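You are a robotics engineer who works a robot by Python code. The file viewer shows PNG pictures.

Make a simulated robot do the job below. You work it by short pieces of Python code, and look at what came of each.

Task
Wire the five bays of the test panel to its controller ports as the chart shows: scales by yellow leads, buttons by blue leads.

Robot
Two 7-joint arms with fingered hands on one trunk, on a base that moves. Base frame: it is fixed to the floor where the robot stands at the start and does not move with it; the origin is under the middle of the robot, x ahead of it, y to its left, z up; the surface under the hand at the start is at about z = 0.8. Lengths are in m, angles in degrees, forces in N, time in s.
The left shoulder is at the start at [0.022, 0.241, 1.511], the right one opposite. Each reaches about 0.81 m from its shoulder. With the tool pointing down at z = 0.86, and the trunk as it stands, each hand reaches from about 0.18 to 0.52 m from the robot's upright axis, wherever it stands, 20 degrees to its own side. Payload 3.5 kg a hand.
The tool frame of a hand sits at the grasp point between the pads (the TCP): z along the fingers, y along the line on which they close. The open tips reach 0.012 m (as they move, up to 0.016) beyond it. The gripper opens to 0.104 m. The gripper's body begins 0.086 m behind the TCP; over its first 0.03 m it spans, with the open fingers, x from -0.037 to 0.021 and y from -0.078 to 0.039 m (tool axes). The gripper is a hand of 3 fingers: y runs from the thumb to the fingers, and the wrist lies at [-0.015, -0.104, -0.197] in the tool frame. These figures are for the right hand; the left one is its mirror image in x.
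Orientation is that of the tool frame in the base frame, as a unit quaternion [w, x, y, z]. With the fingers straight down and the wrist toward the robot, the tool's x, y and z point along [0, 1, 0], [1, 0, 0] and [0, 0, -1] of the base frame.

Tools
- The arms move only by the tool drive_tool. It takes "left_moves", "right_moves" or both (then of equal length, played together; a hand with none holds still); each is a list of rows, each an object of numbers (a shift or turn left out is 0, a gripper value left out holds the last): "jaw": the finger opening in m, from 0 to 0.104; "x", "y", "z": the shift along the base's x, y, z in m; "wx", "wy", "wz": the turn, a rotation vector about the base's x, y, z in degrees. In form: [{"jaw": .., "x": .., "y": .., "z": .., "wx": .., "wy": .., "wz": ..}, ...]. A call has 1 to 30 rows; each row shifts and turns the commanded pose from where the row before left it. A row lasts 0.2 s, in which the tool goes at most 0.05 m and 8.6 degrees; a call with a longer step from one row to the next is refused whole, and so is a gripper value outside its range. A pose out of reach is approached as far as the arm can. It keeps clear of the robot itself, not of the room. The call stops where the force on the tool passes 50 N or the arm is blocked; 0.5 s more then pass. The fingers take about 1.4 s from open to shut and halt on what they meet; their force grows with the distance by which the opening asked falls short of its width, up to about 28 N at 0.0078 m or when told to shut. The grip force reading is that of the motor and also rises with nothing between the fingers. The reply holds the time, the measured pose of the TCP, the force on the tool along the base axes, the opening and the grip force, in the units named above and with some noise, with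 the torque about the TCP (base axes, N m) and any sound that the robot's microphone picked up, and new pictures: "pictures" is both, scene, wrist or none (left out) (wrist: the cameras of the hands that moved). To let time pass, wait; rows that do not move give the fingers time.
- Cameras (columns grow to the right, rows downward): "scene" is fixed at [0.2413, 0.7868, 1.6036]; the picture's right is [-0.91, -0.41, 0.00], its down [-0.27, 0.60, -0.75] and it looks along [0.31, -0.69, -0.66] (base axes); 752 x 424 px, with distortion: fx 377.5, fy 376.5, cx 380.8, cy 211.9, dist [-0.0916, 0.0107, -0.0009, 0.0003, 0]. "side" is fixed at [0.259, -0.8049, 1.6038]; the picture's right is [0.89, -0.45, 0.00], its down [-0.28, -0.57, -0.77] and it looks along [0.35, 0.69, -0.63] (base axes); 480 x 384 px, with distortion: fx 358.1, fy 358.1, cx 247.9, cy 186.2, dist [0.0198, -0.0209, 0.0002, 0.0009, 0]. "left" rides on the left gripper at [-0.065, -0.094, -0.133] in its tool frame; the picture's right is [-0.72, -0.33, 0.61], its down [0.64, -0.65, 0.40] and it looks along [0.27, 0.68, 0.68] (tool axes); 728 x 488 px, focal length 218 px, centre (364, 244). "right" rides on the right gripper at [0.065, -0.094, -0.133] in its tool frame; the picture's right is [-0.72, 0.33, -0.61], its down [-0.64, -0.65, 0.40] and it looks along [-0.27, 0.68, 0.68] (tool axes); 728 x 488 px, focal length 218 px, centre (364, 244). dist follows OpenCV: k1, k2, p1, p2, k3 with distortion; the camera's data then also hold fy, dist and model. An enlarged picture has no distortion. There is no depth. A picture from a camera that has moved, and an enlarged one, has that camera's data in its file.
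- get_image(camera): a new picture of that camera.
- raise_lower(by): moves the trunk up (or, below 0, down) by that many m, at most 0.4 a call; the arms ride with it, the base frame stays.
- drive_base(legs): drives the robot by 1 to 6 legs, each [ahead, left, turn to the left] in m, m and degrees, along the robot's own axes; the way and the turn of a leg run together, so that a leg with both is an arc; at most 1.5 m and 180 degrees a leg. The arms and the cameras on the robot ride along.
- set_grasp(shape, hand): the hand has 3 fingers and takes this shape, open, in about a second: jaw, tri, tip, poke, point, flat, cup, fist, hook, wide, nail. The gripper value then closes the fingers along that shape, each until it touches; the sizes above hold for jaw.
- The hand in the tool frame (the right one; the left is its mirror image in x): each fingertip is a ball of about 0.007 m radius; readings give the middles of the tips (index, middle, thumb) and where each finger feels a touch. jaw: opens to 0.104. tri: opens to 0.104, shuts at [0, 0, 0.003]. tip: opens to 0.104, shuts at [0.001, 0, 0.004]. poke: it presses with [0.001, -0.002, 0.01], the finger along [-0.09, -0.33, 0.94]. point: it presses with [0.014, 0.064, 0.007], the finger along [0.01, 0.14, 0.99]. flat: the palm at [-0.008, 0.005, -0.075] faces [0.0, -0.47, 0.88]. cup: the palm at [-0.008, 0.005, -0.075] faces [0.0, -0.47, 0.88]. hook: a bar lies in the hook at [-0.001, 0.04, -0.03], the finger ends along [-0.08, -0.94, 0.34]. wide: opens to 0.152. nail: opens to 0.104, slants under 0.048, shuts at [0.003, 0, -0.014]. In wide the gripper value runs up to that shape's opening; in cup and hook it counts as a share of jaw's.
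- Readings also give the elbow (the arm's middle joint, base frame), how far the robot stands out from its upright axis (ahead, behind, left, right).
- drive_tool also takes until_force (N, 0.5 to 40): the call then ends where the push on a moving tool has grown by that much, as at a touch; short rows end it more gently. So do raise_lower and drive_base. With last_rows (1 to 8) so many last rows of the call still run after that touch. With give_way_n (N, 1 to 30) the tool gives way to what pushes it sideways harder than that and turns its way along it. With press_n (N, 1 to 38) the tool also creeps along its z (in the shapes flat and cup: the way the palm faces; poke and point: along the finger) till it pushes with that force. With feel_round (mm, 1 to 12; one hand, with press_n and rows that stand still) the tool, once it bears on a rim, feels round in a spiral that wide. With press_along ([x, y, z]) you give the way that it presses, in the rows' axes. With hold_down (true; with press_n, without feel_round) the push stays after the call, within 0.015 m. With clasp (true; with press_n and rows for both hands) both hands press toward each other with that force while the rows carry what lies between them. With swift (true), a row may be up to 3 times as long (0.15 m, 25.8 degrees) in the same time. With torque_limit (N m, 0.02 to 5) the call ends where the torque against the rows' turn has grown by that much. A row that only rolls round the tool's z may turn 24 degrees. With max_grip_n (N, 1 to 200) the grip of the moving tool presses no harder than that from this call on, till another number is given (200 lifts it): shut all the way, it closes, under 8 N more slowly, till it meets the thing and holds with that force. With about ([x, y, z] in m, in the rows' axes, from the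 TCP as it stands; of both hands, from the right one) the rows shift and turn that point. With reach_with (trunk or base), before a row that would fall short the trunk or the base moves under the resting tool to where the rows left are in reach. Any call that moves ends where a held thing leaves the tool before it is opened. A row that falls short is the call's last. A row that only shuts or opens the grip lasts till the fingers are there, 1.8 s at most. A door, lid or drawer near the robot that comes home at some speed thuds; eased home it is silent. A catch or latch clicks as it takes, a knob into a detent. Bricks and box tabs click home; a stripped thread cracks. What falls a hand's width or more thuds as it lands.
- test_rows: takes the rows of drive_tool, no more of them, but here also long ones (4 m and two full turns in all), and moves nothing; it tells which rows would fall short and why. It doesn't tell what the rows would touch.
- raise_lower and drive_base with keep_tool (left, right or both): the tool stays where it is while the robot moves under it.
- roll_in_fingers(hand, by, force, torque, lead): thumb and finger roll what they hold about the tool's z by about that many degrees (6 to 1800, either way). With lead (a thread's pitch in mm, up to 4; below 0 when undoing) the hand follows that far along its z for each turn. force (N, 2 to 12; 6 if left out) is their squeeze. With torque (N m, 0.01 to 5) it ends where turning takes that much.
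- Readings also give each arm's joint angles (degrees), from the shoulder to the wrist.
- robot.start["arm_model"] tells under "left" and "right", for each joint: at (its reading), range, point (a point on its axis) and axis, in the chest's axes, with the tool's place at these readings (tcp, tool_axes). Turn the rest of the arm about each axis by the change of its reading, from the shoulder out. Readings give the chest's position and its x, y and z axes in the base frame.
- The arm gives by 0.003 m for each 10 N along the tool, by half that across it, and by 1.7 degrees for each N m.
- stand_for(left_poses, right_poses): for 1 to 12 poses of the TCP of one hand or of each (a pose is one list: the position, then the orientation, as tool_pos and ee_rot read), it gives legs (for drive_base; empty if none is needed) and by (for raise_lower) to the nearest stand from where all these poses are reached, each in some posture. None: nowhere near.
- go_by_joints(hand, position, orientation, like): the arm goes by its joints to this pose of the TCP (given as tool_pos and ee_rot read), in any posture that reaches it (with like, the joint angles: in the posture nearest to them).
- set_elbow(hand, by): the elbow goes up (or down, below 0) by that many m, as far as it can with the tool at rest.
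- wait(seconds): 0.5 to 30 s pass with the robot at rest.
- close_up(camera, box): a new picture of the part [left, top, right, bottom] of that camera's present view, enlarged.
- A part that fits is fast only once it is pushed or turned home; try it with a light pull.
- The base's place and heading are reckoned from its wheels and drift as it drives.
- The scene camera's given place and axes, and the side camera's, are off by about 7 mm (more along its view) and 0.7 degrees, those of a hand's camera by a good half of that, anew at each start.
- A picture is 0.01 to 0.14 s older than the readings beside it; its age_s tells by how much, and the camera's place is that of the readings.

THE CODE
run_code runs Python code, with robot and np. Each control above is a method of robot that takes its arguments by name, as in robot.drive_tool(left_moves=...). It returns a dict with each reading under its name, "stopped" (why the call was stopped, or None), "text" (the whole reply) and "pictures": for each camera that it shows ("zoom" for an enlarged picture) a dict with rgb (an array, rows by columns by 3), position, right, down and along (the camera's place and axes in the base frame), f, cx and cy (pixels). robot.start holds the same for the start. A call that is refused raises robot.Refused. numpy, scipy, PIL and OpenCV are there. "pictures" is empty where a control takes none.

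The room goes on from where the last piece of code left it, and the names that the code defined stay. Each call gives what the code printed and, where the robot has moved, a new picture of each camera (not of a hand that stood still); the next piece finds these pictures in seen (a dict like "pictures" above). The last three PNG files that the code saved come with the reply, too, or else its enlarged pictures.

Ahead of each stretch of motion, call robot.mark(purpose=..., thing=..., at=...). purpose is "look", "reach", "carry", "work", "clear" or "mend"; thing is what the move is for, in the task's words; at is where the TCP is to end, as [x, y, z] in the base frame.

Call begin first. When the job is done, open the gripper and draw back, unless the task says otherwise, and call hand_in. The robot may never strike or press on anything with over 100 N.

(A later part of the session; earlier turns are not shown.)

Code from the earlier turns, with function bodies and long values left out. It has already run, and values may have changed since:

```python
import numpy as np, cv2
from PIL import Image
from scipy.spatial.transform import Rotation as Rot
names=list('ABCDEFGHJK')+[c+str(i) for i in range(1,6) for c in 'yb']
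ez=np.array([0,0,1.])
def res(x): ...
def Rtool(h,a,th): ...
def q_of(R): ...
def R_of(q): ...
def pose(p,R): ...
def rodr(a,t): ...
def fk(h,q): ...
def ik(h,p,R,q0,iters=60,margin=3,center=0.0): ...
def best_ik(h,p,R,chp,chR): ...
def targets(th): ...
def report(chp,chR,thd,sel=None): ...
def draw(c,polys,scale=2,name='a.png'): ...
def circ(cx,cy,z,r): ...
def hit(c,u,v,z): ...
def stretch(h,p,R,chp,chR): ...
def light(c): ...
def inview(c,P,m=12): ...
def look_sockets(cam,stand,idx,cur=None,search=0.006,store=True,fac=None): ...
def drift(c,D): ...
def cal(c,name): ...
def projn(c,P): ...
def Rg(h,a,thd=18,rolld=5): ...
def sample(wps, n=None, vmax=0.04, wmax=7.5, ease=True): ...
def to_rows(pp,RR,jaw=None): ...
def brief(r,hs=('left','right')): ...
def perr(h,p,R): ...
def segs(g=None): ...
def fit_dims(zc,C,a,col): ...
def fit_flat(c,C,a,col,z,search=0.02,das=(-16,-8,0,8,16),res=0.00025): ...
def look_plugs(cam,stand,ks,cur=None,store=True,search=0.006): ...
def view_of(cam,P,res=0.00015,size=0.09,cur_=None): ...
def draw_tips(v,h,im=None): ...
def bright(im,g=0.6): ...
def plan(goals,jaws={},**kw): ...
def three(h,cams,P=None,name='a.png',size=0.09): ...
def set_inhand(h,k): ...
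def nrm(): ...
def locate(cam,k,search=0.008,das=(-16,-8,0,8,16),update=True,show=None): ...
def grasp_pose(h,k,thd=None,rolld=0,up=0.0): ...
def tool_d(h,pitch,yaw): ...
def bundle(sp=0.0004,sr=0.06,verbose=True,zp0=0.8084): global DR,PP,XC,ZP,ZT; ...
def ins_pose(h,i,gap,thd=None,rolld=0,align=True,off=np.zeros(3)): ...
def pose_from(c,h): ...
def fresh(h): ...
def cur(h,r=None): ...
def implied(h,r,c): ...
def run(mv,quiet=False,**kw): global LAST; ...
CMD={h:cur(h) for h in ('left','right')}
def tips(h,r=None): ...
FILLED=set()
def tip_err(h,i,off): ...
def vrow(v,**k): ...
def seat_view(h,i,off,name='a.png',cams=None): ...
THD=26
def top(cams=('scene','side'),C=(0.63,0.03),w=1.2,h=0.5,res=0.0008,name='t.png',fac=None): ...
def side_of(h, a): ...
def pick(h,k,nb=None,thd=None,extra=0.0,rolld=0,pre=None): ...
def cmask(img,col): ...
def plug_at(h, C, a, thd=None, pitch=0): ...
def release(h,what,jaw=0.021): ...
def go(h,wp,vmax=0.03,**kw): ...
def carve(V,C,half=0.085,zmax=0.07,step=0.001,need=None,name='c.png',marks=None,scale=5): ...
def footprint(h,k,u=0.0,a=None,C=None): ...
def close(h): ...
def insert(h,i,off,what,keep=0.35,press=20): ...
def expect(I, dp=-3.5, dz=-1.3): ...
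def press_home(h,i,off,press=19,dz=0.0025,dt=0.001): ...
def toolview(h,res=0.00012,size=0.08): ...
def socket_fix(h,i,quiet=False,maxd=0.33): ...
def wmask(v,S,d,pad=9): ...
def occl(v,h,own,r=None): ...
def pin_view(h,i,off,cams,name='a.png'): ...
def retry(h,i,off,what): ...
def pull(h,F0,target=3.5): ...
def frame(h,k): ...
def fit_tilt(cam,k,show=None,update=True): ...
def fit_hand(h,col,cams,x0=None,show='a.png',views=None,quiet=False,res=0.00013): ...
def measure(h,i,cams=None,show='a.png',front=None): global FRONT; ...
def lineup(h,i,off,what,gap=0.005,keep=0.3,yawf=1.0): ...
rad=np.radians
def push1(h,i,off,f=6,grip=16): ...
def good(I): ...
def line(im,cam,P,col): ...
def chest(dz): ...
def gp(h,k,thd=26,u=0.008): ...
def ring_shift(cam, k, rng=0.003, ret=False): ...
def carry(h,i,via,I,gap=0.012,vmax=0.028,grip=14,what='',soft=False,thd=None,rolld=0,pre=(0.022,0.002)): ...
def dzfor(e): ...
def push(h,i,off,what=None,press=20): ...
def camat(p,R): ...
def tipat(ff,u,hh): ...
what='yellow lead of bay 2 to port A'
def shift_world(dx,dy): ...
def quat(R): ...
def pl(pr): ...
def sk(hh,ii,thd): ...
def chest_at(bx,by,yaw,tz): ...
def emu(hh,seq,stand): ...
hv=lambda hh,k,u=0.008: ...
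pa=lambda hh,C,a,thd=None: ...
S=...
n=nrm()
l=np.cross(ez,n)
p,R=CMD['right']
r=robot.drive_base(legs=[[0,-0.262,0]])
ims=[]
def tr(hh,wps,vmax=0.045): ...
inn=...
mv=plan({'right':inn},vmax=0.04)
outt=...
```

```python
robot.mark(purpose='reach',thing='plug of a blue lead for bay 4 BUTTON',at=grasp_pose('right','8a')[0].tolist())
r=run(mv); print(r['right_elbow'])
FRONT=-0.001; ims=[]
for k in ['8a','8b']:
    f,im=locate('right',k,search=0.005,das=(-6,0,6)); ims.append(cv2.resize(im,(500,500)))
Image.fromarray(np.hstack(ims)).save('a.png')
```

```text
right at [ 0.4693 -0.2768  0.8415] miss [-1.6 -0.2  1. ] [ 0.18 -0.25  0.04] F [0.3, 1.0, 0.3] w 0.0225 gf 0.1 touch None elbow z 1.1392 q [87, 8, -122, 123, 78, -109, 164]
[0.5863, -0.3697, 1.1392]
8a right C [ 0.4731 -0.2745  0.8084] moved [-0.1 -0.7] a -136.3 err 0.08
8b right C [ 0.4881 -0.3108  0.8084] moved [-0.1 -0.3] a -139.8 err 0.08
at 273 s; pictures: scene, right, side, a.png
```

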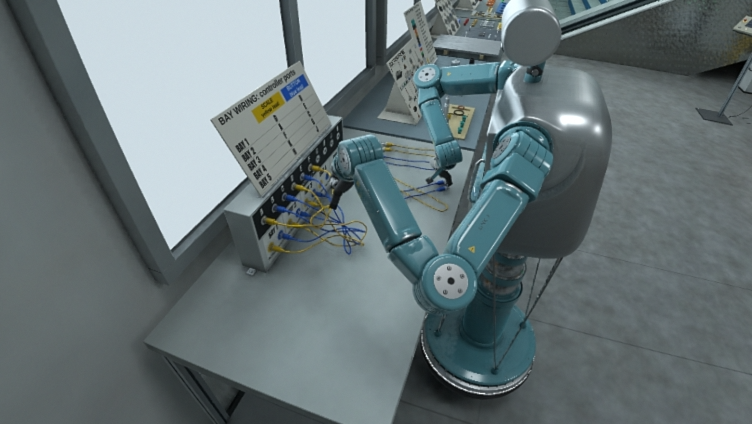

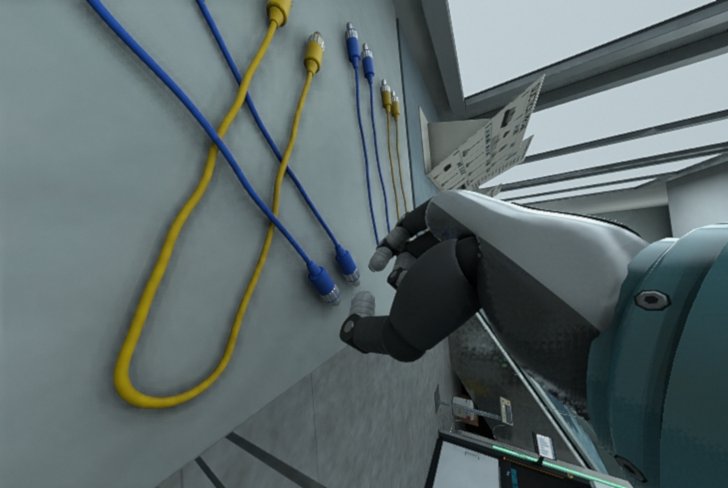

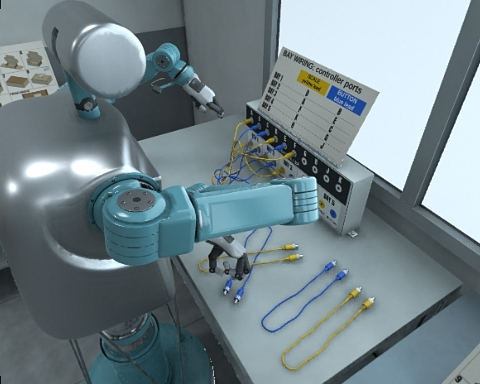

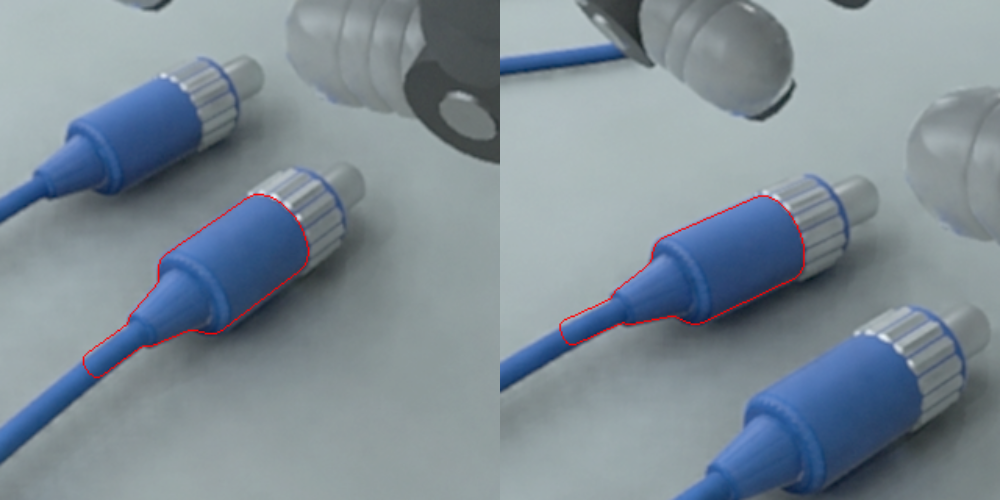

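```python
h='right'; what='blue lead to bay 4 BUTTON'; i=17
print(tr(h,[grasp_pose(h,'8a',up=0.02),gp(h,'8a',u=0.015)]))
ok=pick(h,'8a','8b',extra=0.003); print(ok)
I=fit_hand(h,'b',['right','side'],x0=[18.5,0,0,THD,0],show='b.png')
```

```text
every row is in reach
twin at 36.7 shift 14.3
right at [ 0.4623 -0.2659  0.7969] miss [ 1.4  1.  -0.6] [-0.04  0.19 -0.21] F [-0.2, 0.1, 0.1] w 0.0225 gf 0.0 touch None elbow z 1.1057 q [81, 5, -125, 115, 74, -107, 163]
right at [ 0.4628 -0.2653  0.7953] miss [ 0.5  0.6 -1.6] [ 0.03 -0.    0.16] F [0.27, -0.31, 1.94] w 0.0112 gf 6.0 touch [[0.004, 0.0079, -0.0104], None, [0.0025, -0.008, -0.0148]] elbow z 1.1082 q [81, 5, -125, 115, 74, -107, 163]
tips over table [5.  6.1]
True
in hand right ['right', 'side'] [20.0, 0.2, 0.8, 25.5, -2.2, -0.3, 2.1] err [0.168, 0.431] tip [-27.1  -1.4  -2.3]
at 277 s; pictures: scene, right, side, b.png
```

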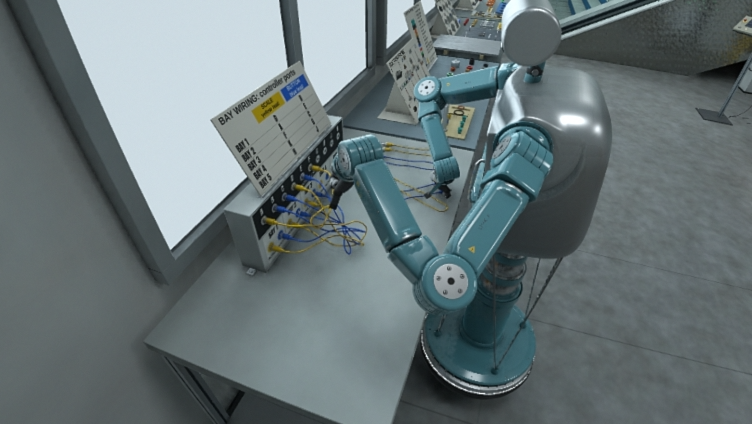

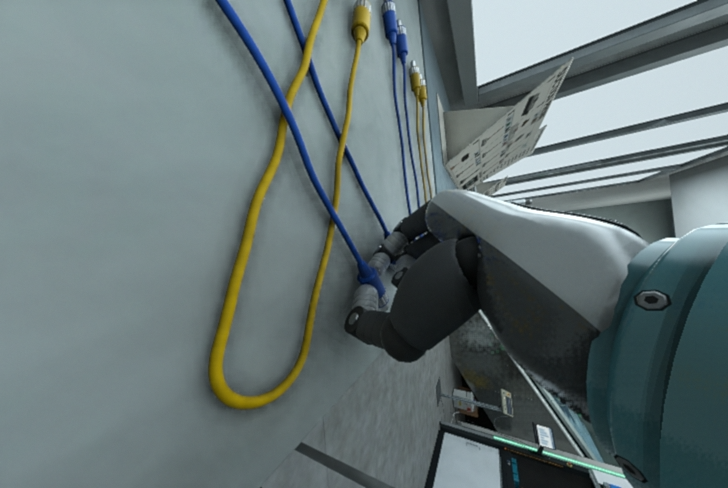

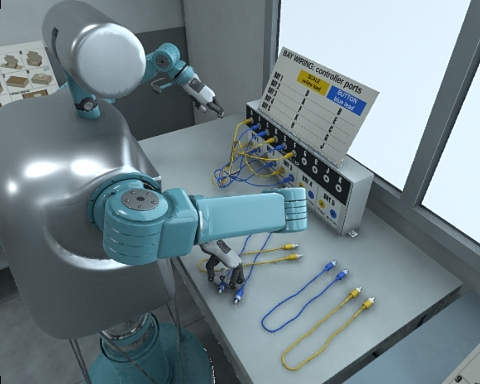

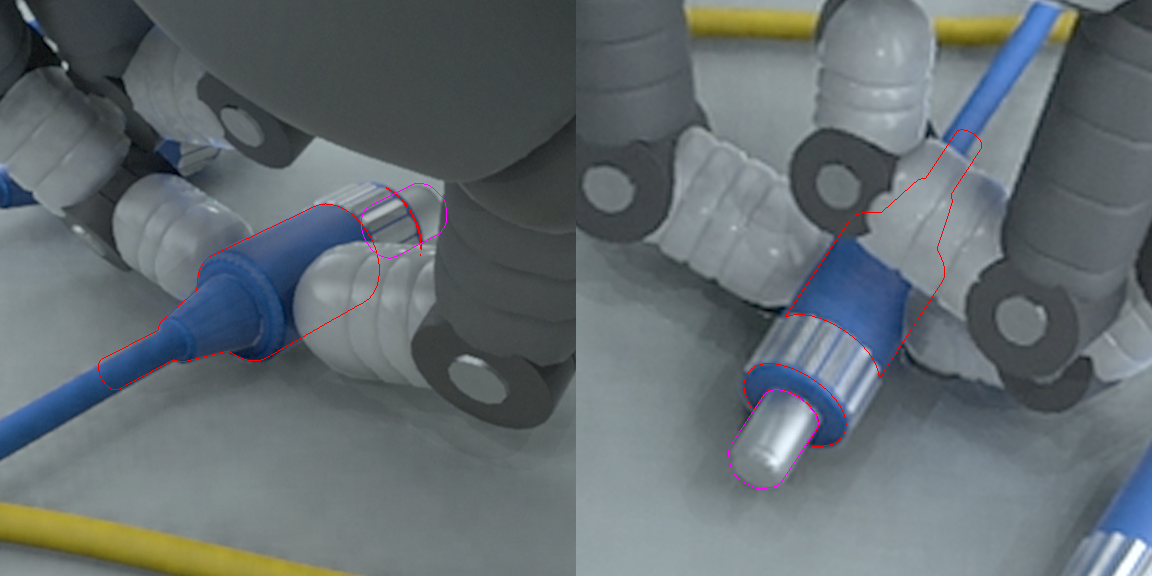

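```python
via=[pa(h,[0.49,-0.24,0.86],-130),pa(h,[0.575,-0.16,0.895],-92),pa(h,[0.65,-0.12,0.895],-38),pa(h,[0.725,-0.116,0.875],-2)]
r=carry(h,i,via,expect(I,dp=-4),what=what,grip=12)
if r: off=measure(h,i,['right','left'])
top(C=(0.62,-0.2),w=0.5,h=0.45,res=0.0006)
```

```text
right at [ 0.8071 -0.1124  0.8467] miss [ 1.9 -1.1 -2.5] [-0.15 -0.08  0.18] F [0.8, 0.1, -0.3] w 0.0083 gf 5.5 touch [[0.003, 0.0065, -0.0128], None, [0.0022, -0.0077, -0.0148]] elbow z 1.2147 q [102, 6, -143, 63, 9, 18, 65]
in hand right ['right', 'left'] [18.9, 0.1, 1.0, 23.7, -0.6, -0.2, 0.2] err [0.172, 0.077] tip [-26.6  -1.9  -3.8]
rings [('E', 12), ('J', 14), ('y5', 48), ('b5', 19)] -> socket offset [0.58 0.56 0.58] median 0.1
{'gap': 12.4, 'left': -2.2, 'up': -1.3, 'yaw': 1.8, 'pitch': -2.1}
at 282 s; pictures: scene, right, side, a.png, t.png
```

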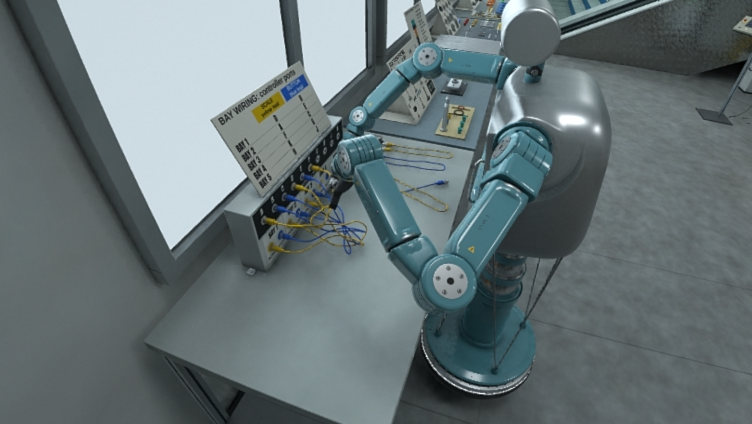

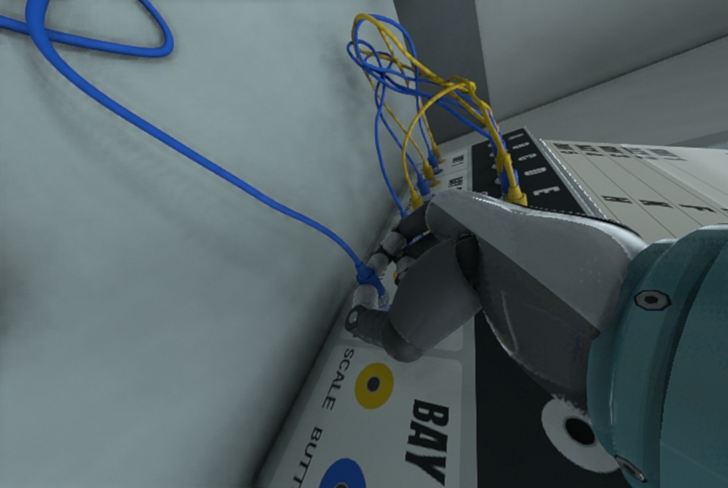

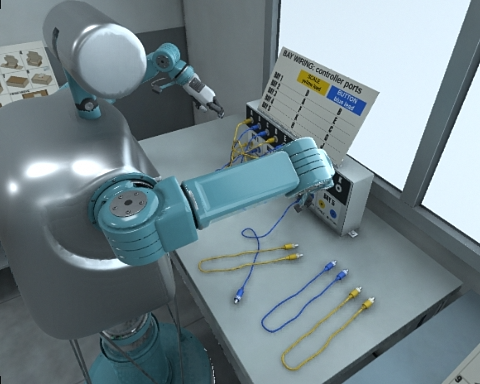

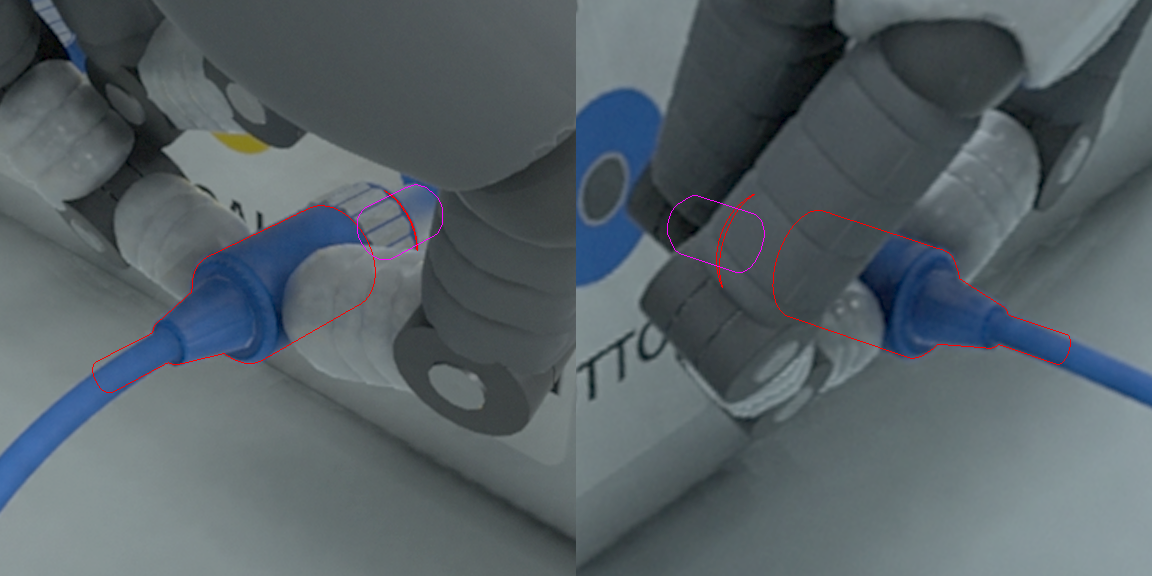

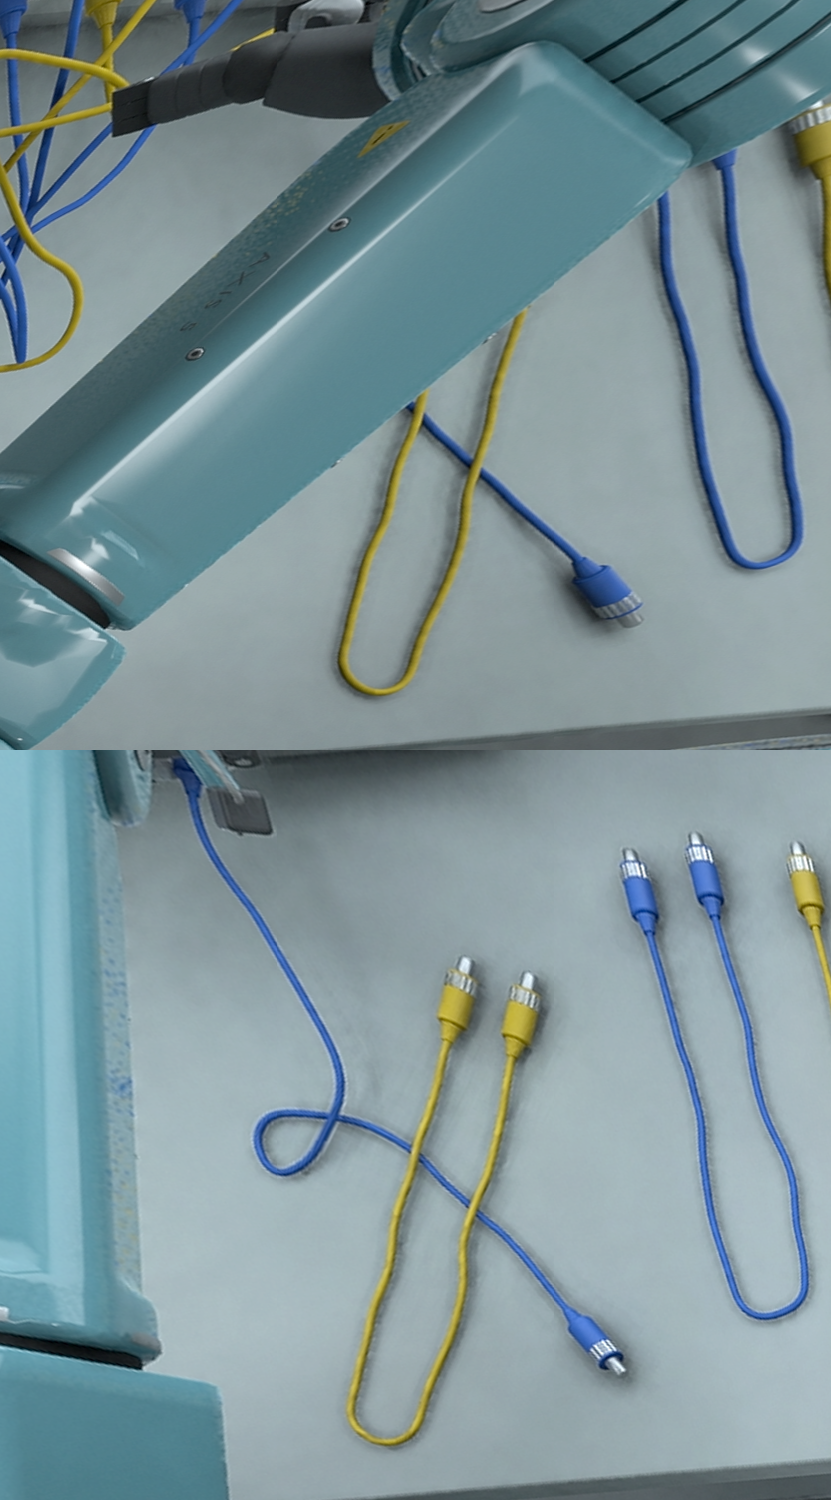

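```python
r=lineup(h,i,off,what); print(r['right_miss'],r['right_joint angles'])
off=measure(h,i,['right','left'],front=0.0065)
e=tip_err(h,i,off)
if abs(e['left'])<2.5 and abs(e['up'])<2.5 and abs(e['yaw'])<4 and abs(e['pitch'])<4.5:
    ok=push(h,i,off); print(ok,FILLED)
    seat_view(h,i,off,name='b.png',cams=['right','left','side'])
```

```text
(array([-1.2,  0.3,  2.3]), array([ 0.23,  0.09, -0.2 ])) [102.3, 5.9, -142.8, 64.0, 9.7, 15.3, 64.8]
in hand right ['right', 'left'] [19.4, 0.3, 0.7, 22.7, -2.4, -0.6, 1.4] err [0.113, 0.072] tip [-27.   -3.   -3.8]
rings [('E', 22), ('J', 18), ('y5', 48), ('b5', 18)] -> socket offset [-0.25  0.16  2.56] median 0.1
{'gap': 4.9, 'left': -0.5, 'up': 0.5, 'yaw': -2.0, 'pitch': 0.9}
right at [ 0.8251 -0.1079  0.8467] miss [-5.3 -1.2 -2.3] [0.05 0.03 0.3 ] F [-2.2, 0.7, -0.6] w 0.0082 gf 16.1 touch [[0.0019, 0.0051, -0.0116], None, [0.0029, -0.0095, -0.0141]] elbow z 1.1883 q [97, 7, -134, 58, -12, 19, 80]
  > stopped in row 9 (right hand): the force on the tool changed by as much as was asked; the commanded pose now lies on the row's line, as far along as the tool got
{'gap': -6.7, 'left': -0.6, 'up': -2.3, 'yaw': -1.7, 'pitch': 0.9}
right at [ 0.8328 -0.1056  0.8482] miss [ 7.7  2.6 -2.4] [-0.18  0.58  0.56] F [-15.62, -2.42, -4.11] w 0.0077 gf 23.9 touch [[0.0017, 0.0049, -0.0115], None, [0.0035, -0.0093, -0.0125]] elbow z 1.1811 q [96, 6, -133, 53, -12, 23, 79]
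  > heard: snap
[-19.5, -4.2, -5.0] [0.07, -0.21, 0.03] {'gap': np.float64(-14.7), 'left': np.float64(1.3), 'up': np.float64(-1.0), 'yaw': np.float64(-1.2), 'pitch': np.float64(0.3)}
pull -0.0 w 0.0065
pull 3.2 w 0.0065
True {0, 1, 2, 3, 4, 5, 10, 11, 12, 13, 14, 15, 17}
at 290 s; pictures: scene, right, side, a.png, b.png
```

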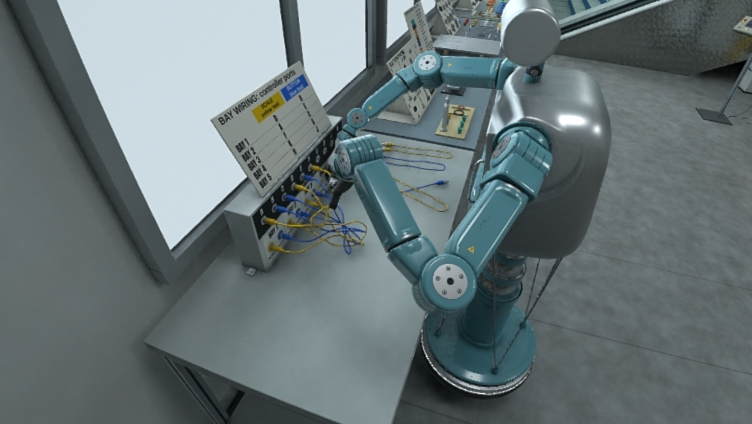

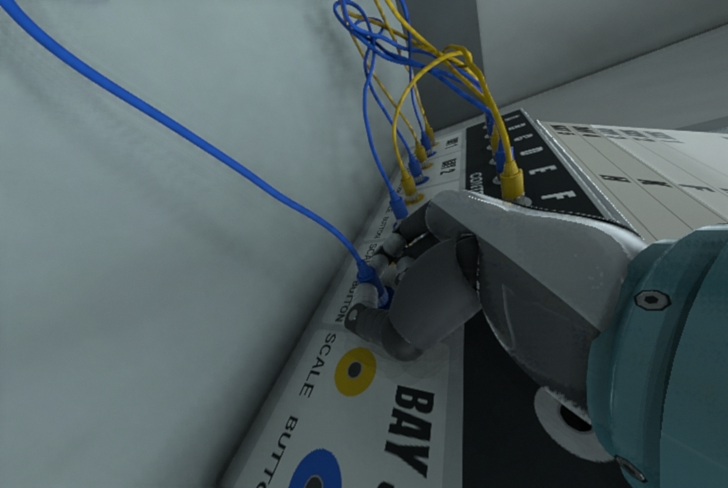

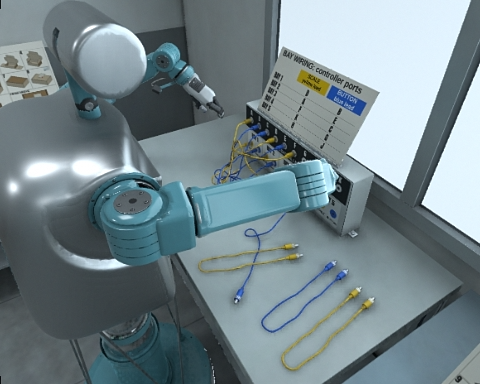

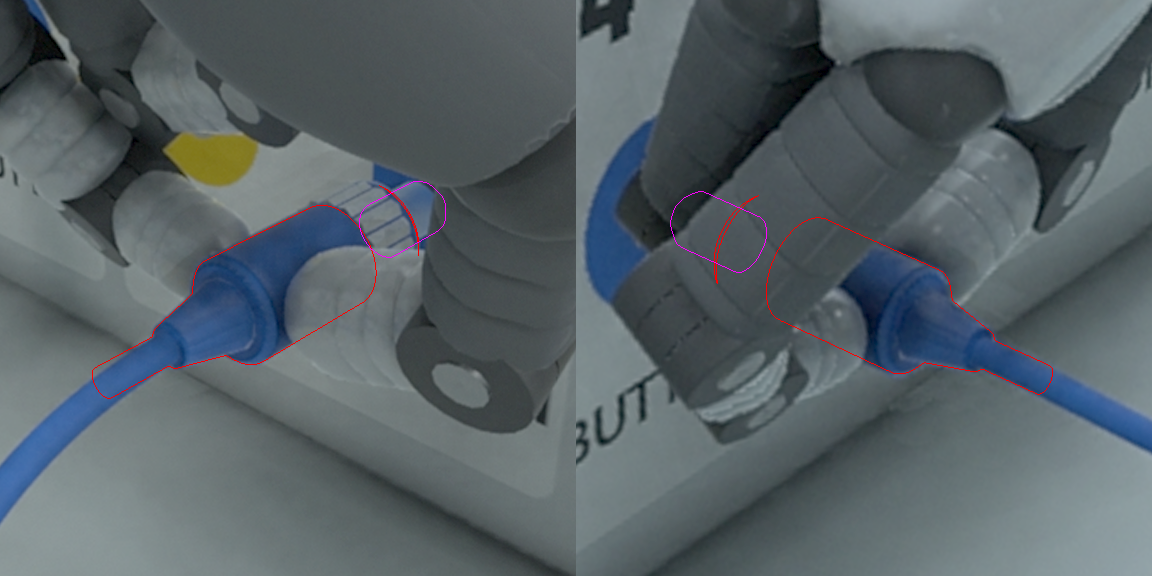

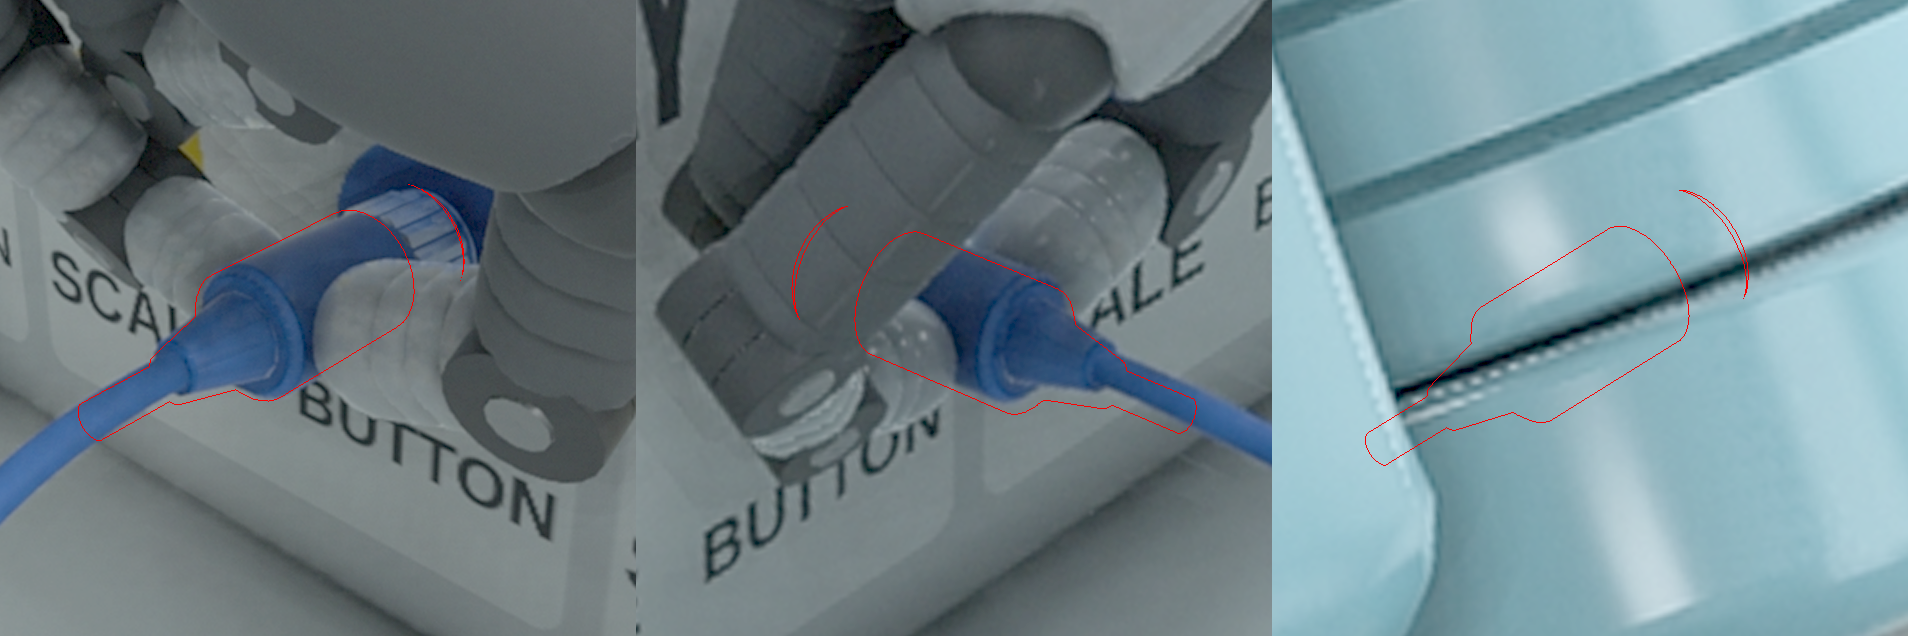

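```python
n=nrm(); l=np.cross(ez,n); p,R=CMD['right']
FRONT=-0.001
for k in ['7a','7b']: f,im=locate('side',k,search=0.005,das=(-5,0,5))
wp0=[(p-0.007*n+0.015*ez,R),(p-0.035*n+0.036*ez-0.01*l,R)]
g=grasp_pose('right','7b',up=0.045); mid=[pa('right',[0.72,-0.21,0.885],-6)]
t=tr('right',wp0+mid+[g,gp('right','7b',u=0.014),pa('right',[0.685,-0.26,0.86],-10),pa('right',[0.70,-0.15,0.895],8),pa('right',[0.74,-0.07,0.885],6),sk('right',16,21)]); print(t)
if 'every row' in t:
    release('right',what,0.022)
    robot.mark(purpose='reach',thing='plug of a yellow lead for bay 4 SCALE',at=grasp_pose('right','7b')[0].tolist())
    r=go('right',wp0+mid+[g],vmax=0.034)
    ims=[]
    for k in ['7a','7b']:
        f,im=locate('right',k,search=0.005,das=(-6,0,6)); ims.append(cv2.resize(im,(500,500)))
    Image.fromarray(np.hstack(ims)).save('a.png')
```

```text
7a side C [ 0.6928 -0.2274  0.8084] moved [0.5 2.2] a -14.0 err 0.06
7b side C [ 0.6835 -0.2655  0.8084] moved [0.5 1.8] a -12.9 err 0.06
every row is in reach
right at [ 0.6853 -0.2643  0.84  ] miss [-1.8  1.6 -0.6] [ 0.26 -0.    0.35] F [0.4, 0.0, 0.7] w 0.0225 gf 0.1 touch None elbow z 1.2262 q [107, 42, -142, 117, 0, -25, 60]
7a right C [ 0.6921 -0.2272  0.8084] moved [-0.7  0.2] a -14.0 err 0.05
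7b right C [ 0.6828 -0.2653  0.8084] moved [-0.7  0.2] a -12.9 err 0.05
at 294 s; pictures: scene, right, side, a.png
```

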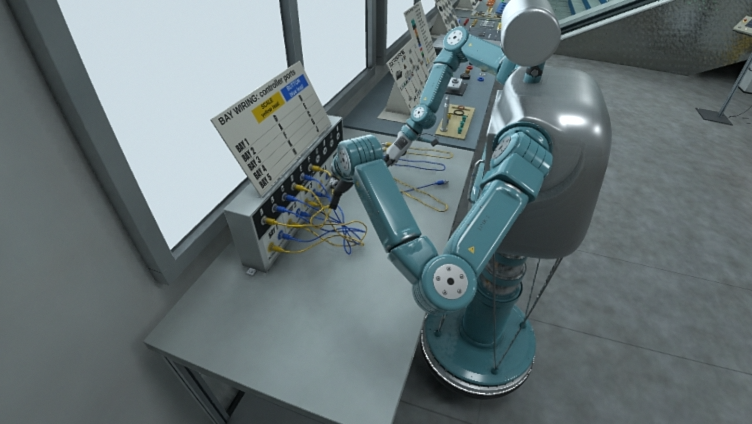

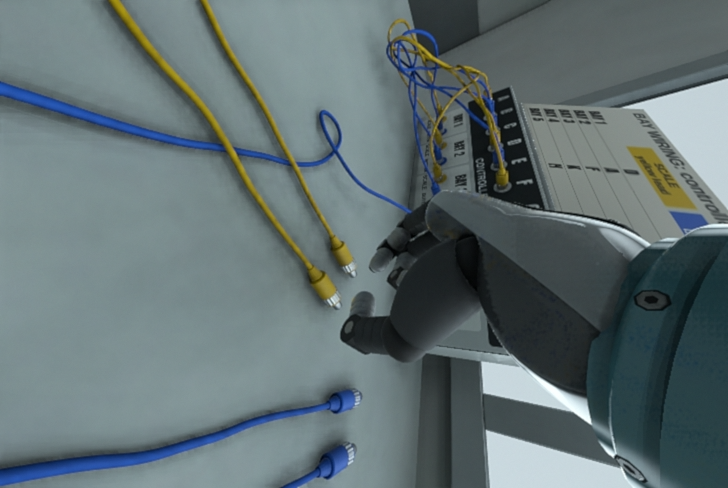

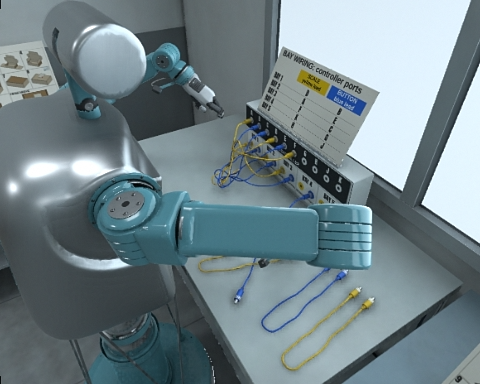

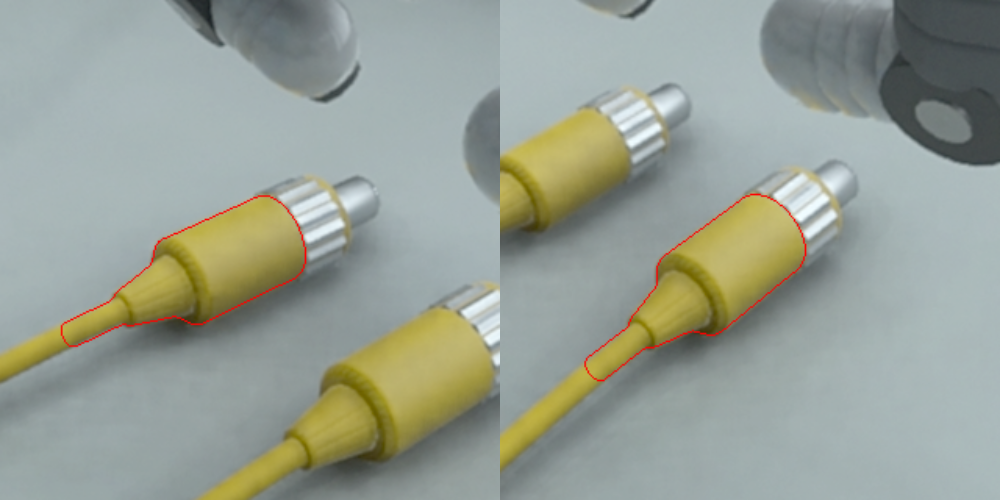

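```python
h='right'; what='yellow lead to bay 4 SCALE'; i=16
ok=pick(h,'7b','7a',extra=0.003); print(ok)
I=fit_hand(h,'y',['right'],x0=[18.5,0,0,THD,0],show='b.png')
if ok and good(I):
    via=[pa(h,[0.684,-0.268,0.86],-9),pa(h,[0.705,-0.16,0.905],8),pa(h,[0.752,-0.068,0.895],6)]
    r=carry(h,i,via,expect(I,dp=-3),what=what,grip=12,pre=(0.013,0.008))
    if r: off=measure(h,i,['right','left'])
```

```text
twin at 39.2 shift 11.8
right at [ 0.6828 -0.2783  0.7983] miss [-0.9 -1.1  0.8] [-0.23 -0.09 -0.08] F [-0.4, -0.6, 0.5] w 0.0225 gf 0.0 touch None elbow z 1.1683 q [92, 47, -131, 111, 2, -24, 46]
right at [ 0.6835 -0.2783  0.7948] miss [ 0.7  0.  -3.5] [ 0.02 -0.03 -0.09] F [0.02, -0.45, 1.28] w 0.0099 gf 6.5 touch [[0.0039, 0.0064, -0.0111], None, [0.0017, -0.0078, -0.0143]] elbow z 1.164 q [92, 47, -131, 111, 2, -24, 46]
tips over table [4.5 5.3]
True
in hand right ['right'] [17.5, 0.3, 0.6, 25.6, -4.2] err [0.165] tip [-24.7  -3.2  -3.2]
right at [ 0.8032 -0.0584  0.85  ] miss [-0.1 -0.2  0.5] [ 0.05  0.17 -0.02] F [0.5, -0.2, -1.5] w 0.0087 gf 12.1 touch [[0.0031, 0.0058, -0.0128], None, [0.0024, -0.0084, -0.014]] elbow z 1.2035 q [101, -3, -146, 56, 15, 20, 65]
in hand right ['right', 'left'] [17.4, -0.4, 0.6, 21.8, -2.6, 1.1, 0.8] err [0.049, 0.104] tip [-25.4  -2.4  -5. ]
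rings [('H', 19), ('b4', 38), ('y5', 18)] -> socket offset [-0.92  0.72  2.24] median 0.1
{'gap': 11.9, 'left': -0.2, 'up': 1.3, 'yaw': 1.6, 'pitch': 0.7}
at 301 s; pictures: scene, right, side, b.png, a.png
```

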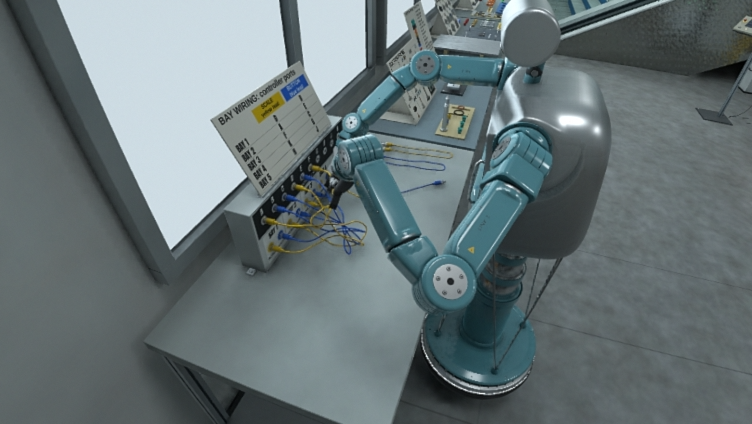

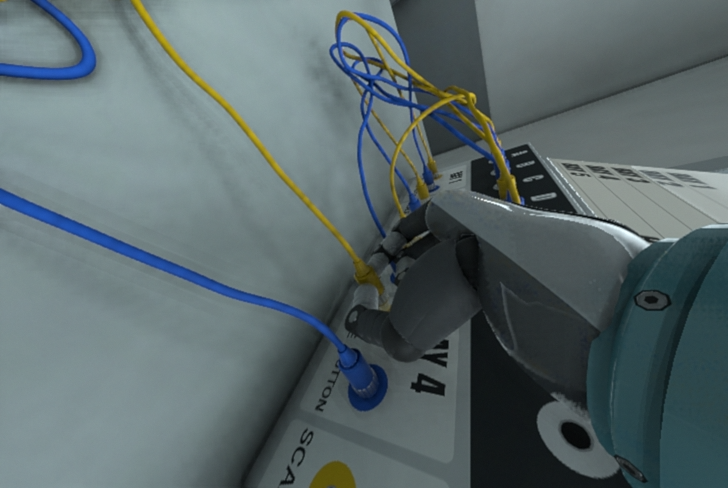

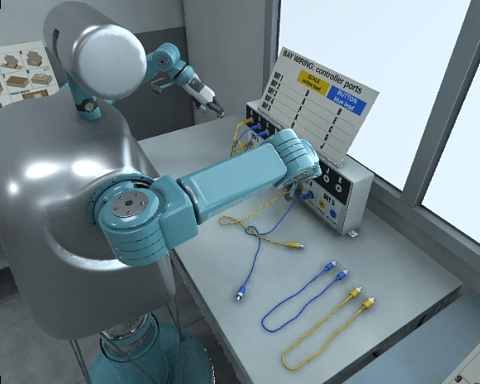

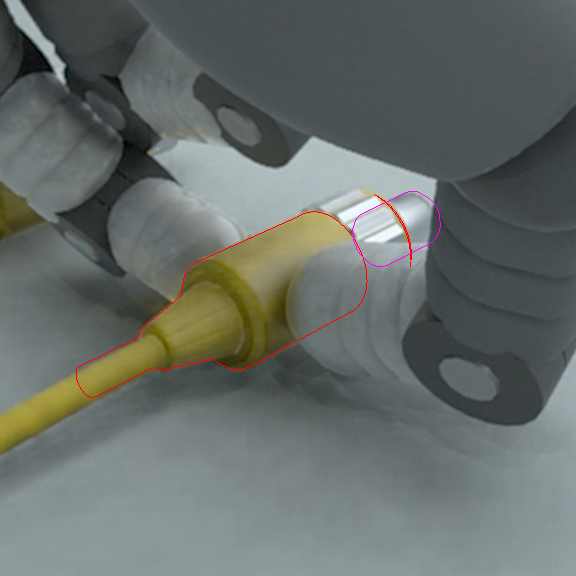

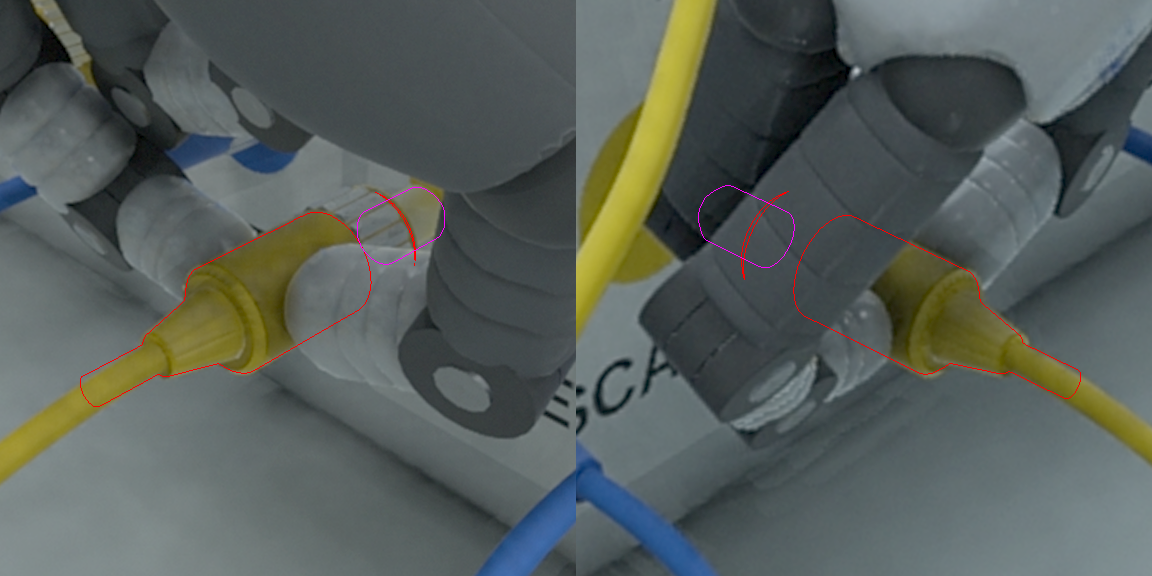

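```python
t=robot.test_rows(right_moves=[vrow(0.004*nrm())]*9)['text']; print(t)
if 'every row' in t:
    ok=push(h,i,off,what); print(ok,FILLED)
    seat_view(h,i,off,name='b.png',cams=['right','left'])
top(cams=('side','left'),C=(0.6,-0.12),w=0.54,h=0.45,res=0.0006)
```

```text
every row is in reach
right fingertips at the last pose, as now bent (base frame): [[0.83, -0.046, 0.861], [0.826, -0.06, 0.908], [0.833, -0.07, 0.864]]
right at [ 0.8216 -0.0555  0.8468] miss [-5.4  0.7 -1.9] [-0.12 -0.11 -0.06] F [0.0, -1.7, -1.4] w 0.0081 gf 16.3 touch [[0.0036, 0.0059, -0.0132], None, [0.0034, -0.0076, -0.0129]] elbow z 1.1789 q [96, -3, -140, 46, 0, 25, 74]
  > stopped in row 9 (right hand): the force on the tool changed by as much as was asked; the commanded pose now lies on the row's line, as far along as the tool got
{'gap': -6.7, 'left': 1.2, 'up': -1.9, 'yaw': 1.6, 'pitch': 0.8}
right at [ 0.8298 -0.0546  0.8478] miss [ 8.2  1.2 -2.4] [0.02 0.49 0.5 ] F [-14.73, -4.05, -1.14] w 0.008 gf 23.9 touch [[0.0037, 0.0046, -0.0115], None, [0.0046, -0.0092, -0.0133]] elbow z 1.1632 q [93, -5, -140, 37, 0, 31, 75]
  > heard: snap
[-18.5, -6.4, -0.7] [0.06, -0.18, -0.03] {'gap': np.float64(-15.1), 'left': np.float64(1.5), 'up': np.float64(-1.0), 'yaw': np.float64(2.1), 'pitch': np.float64(0.3)}
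pull 0.5 w 0.0069
pull 2.8 w 0.0067
True {0, 1, 2, 3, 4, 5, 10, 11, 12, 13, 14, 15, 16, 17}
at 307 s; pictures: scene, right, side, b.png, t.png
```

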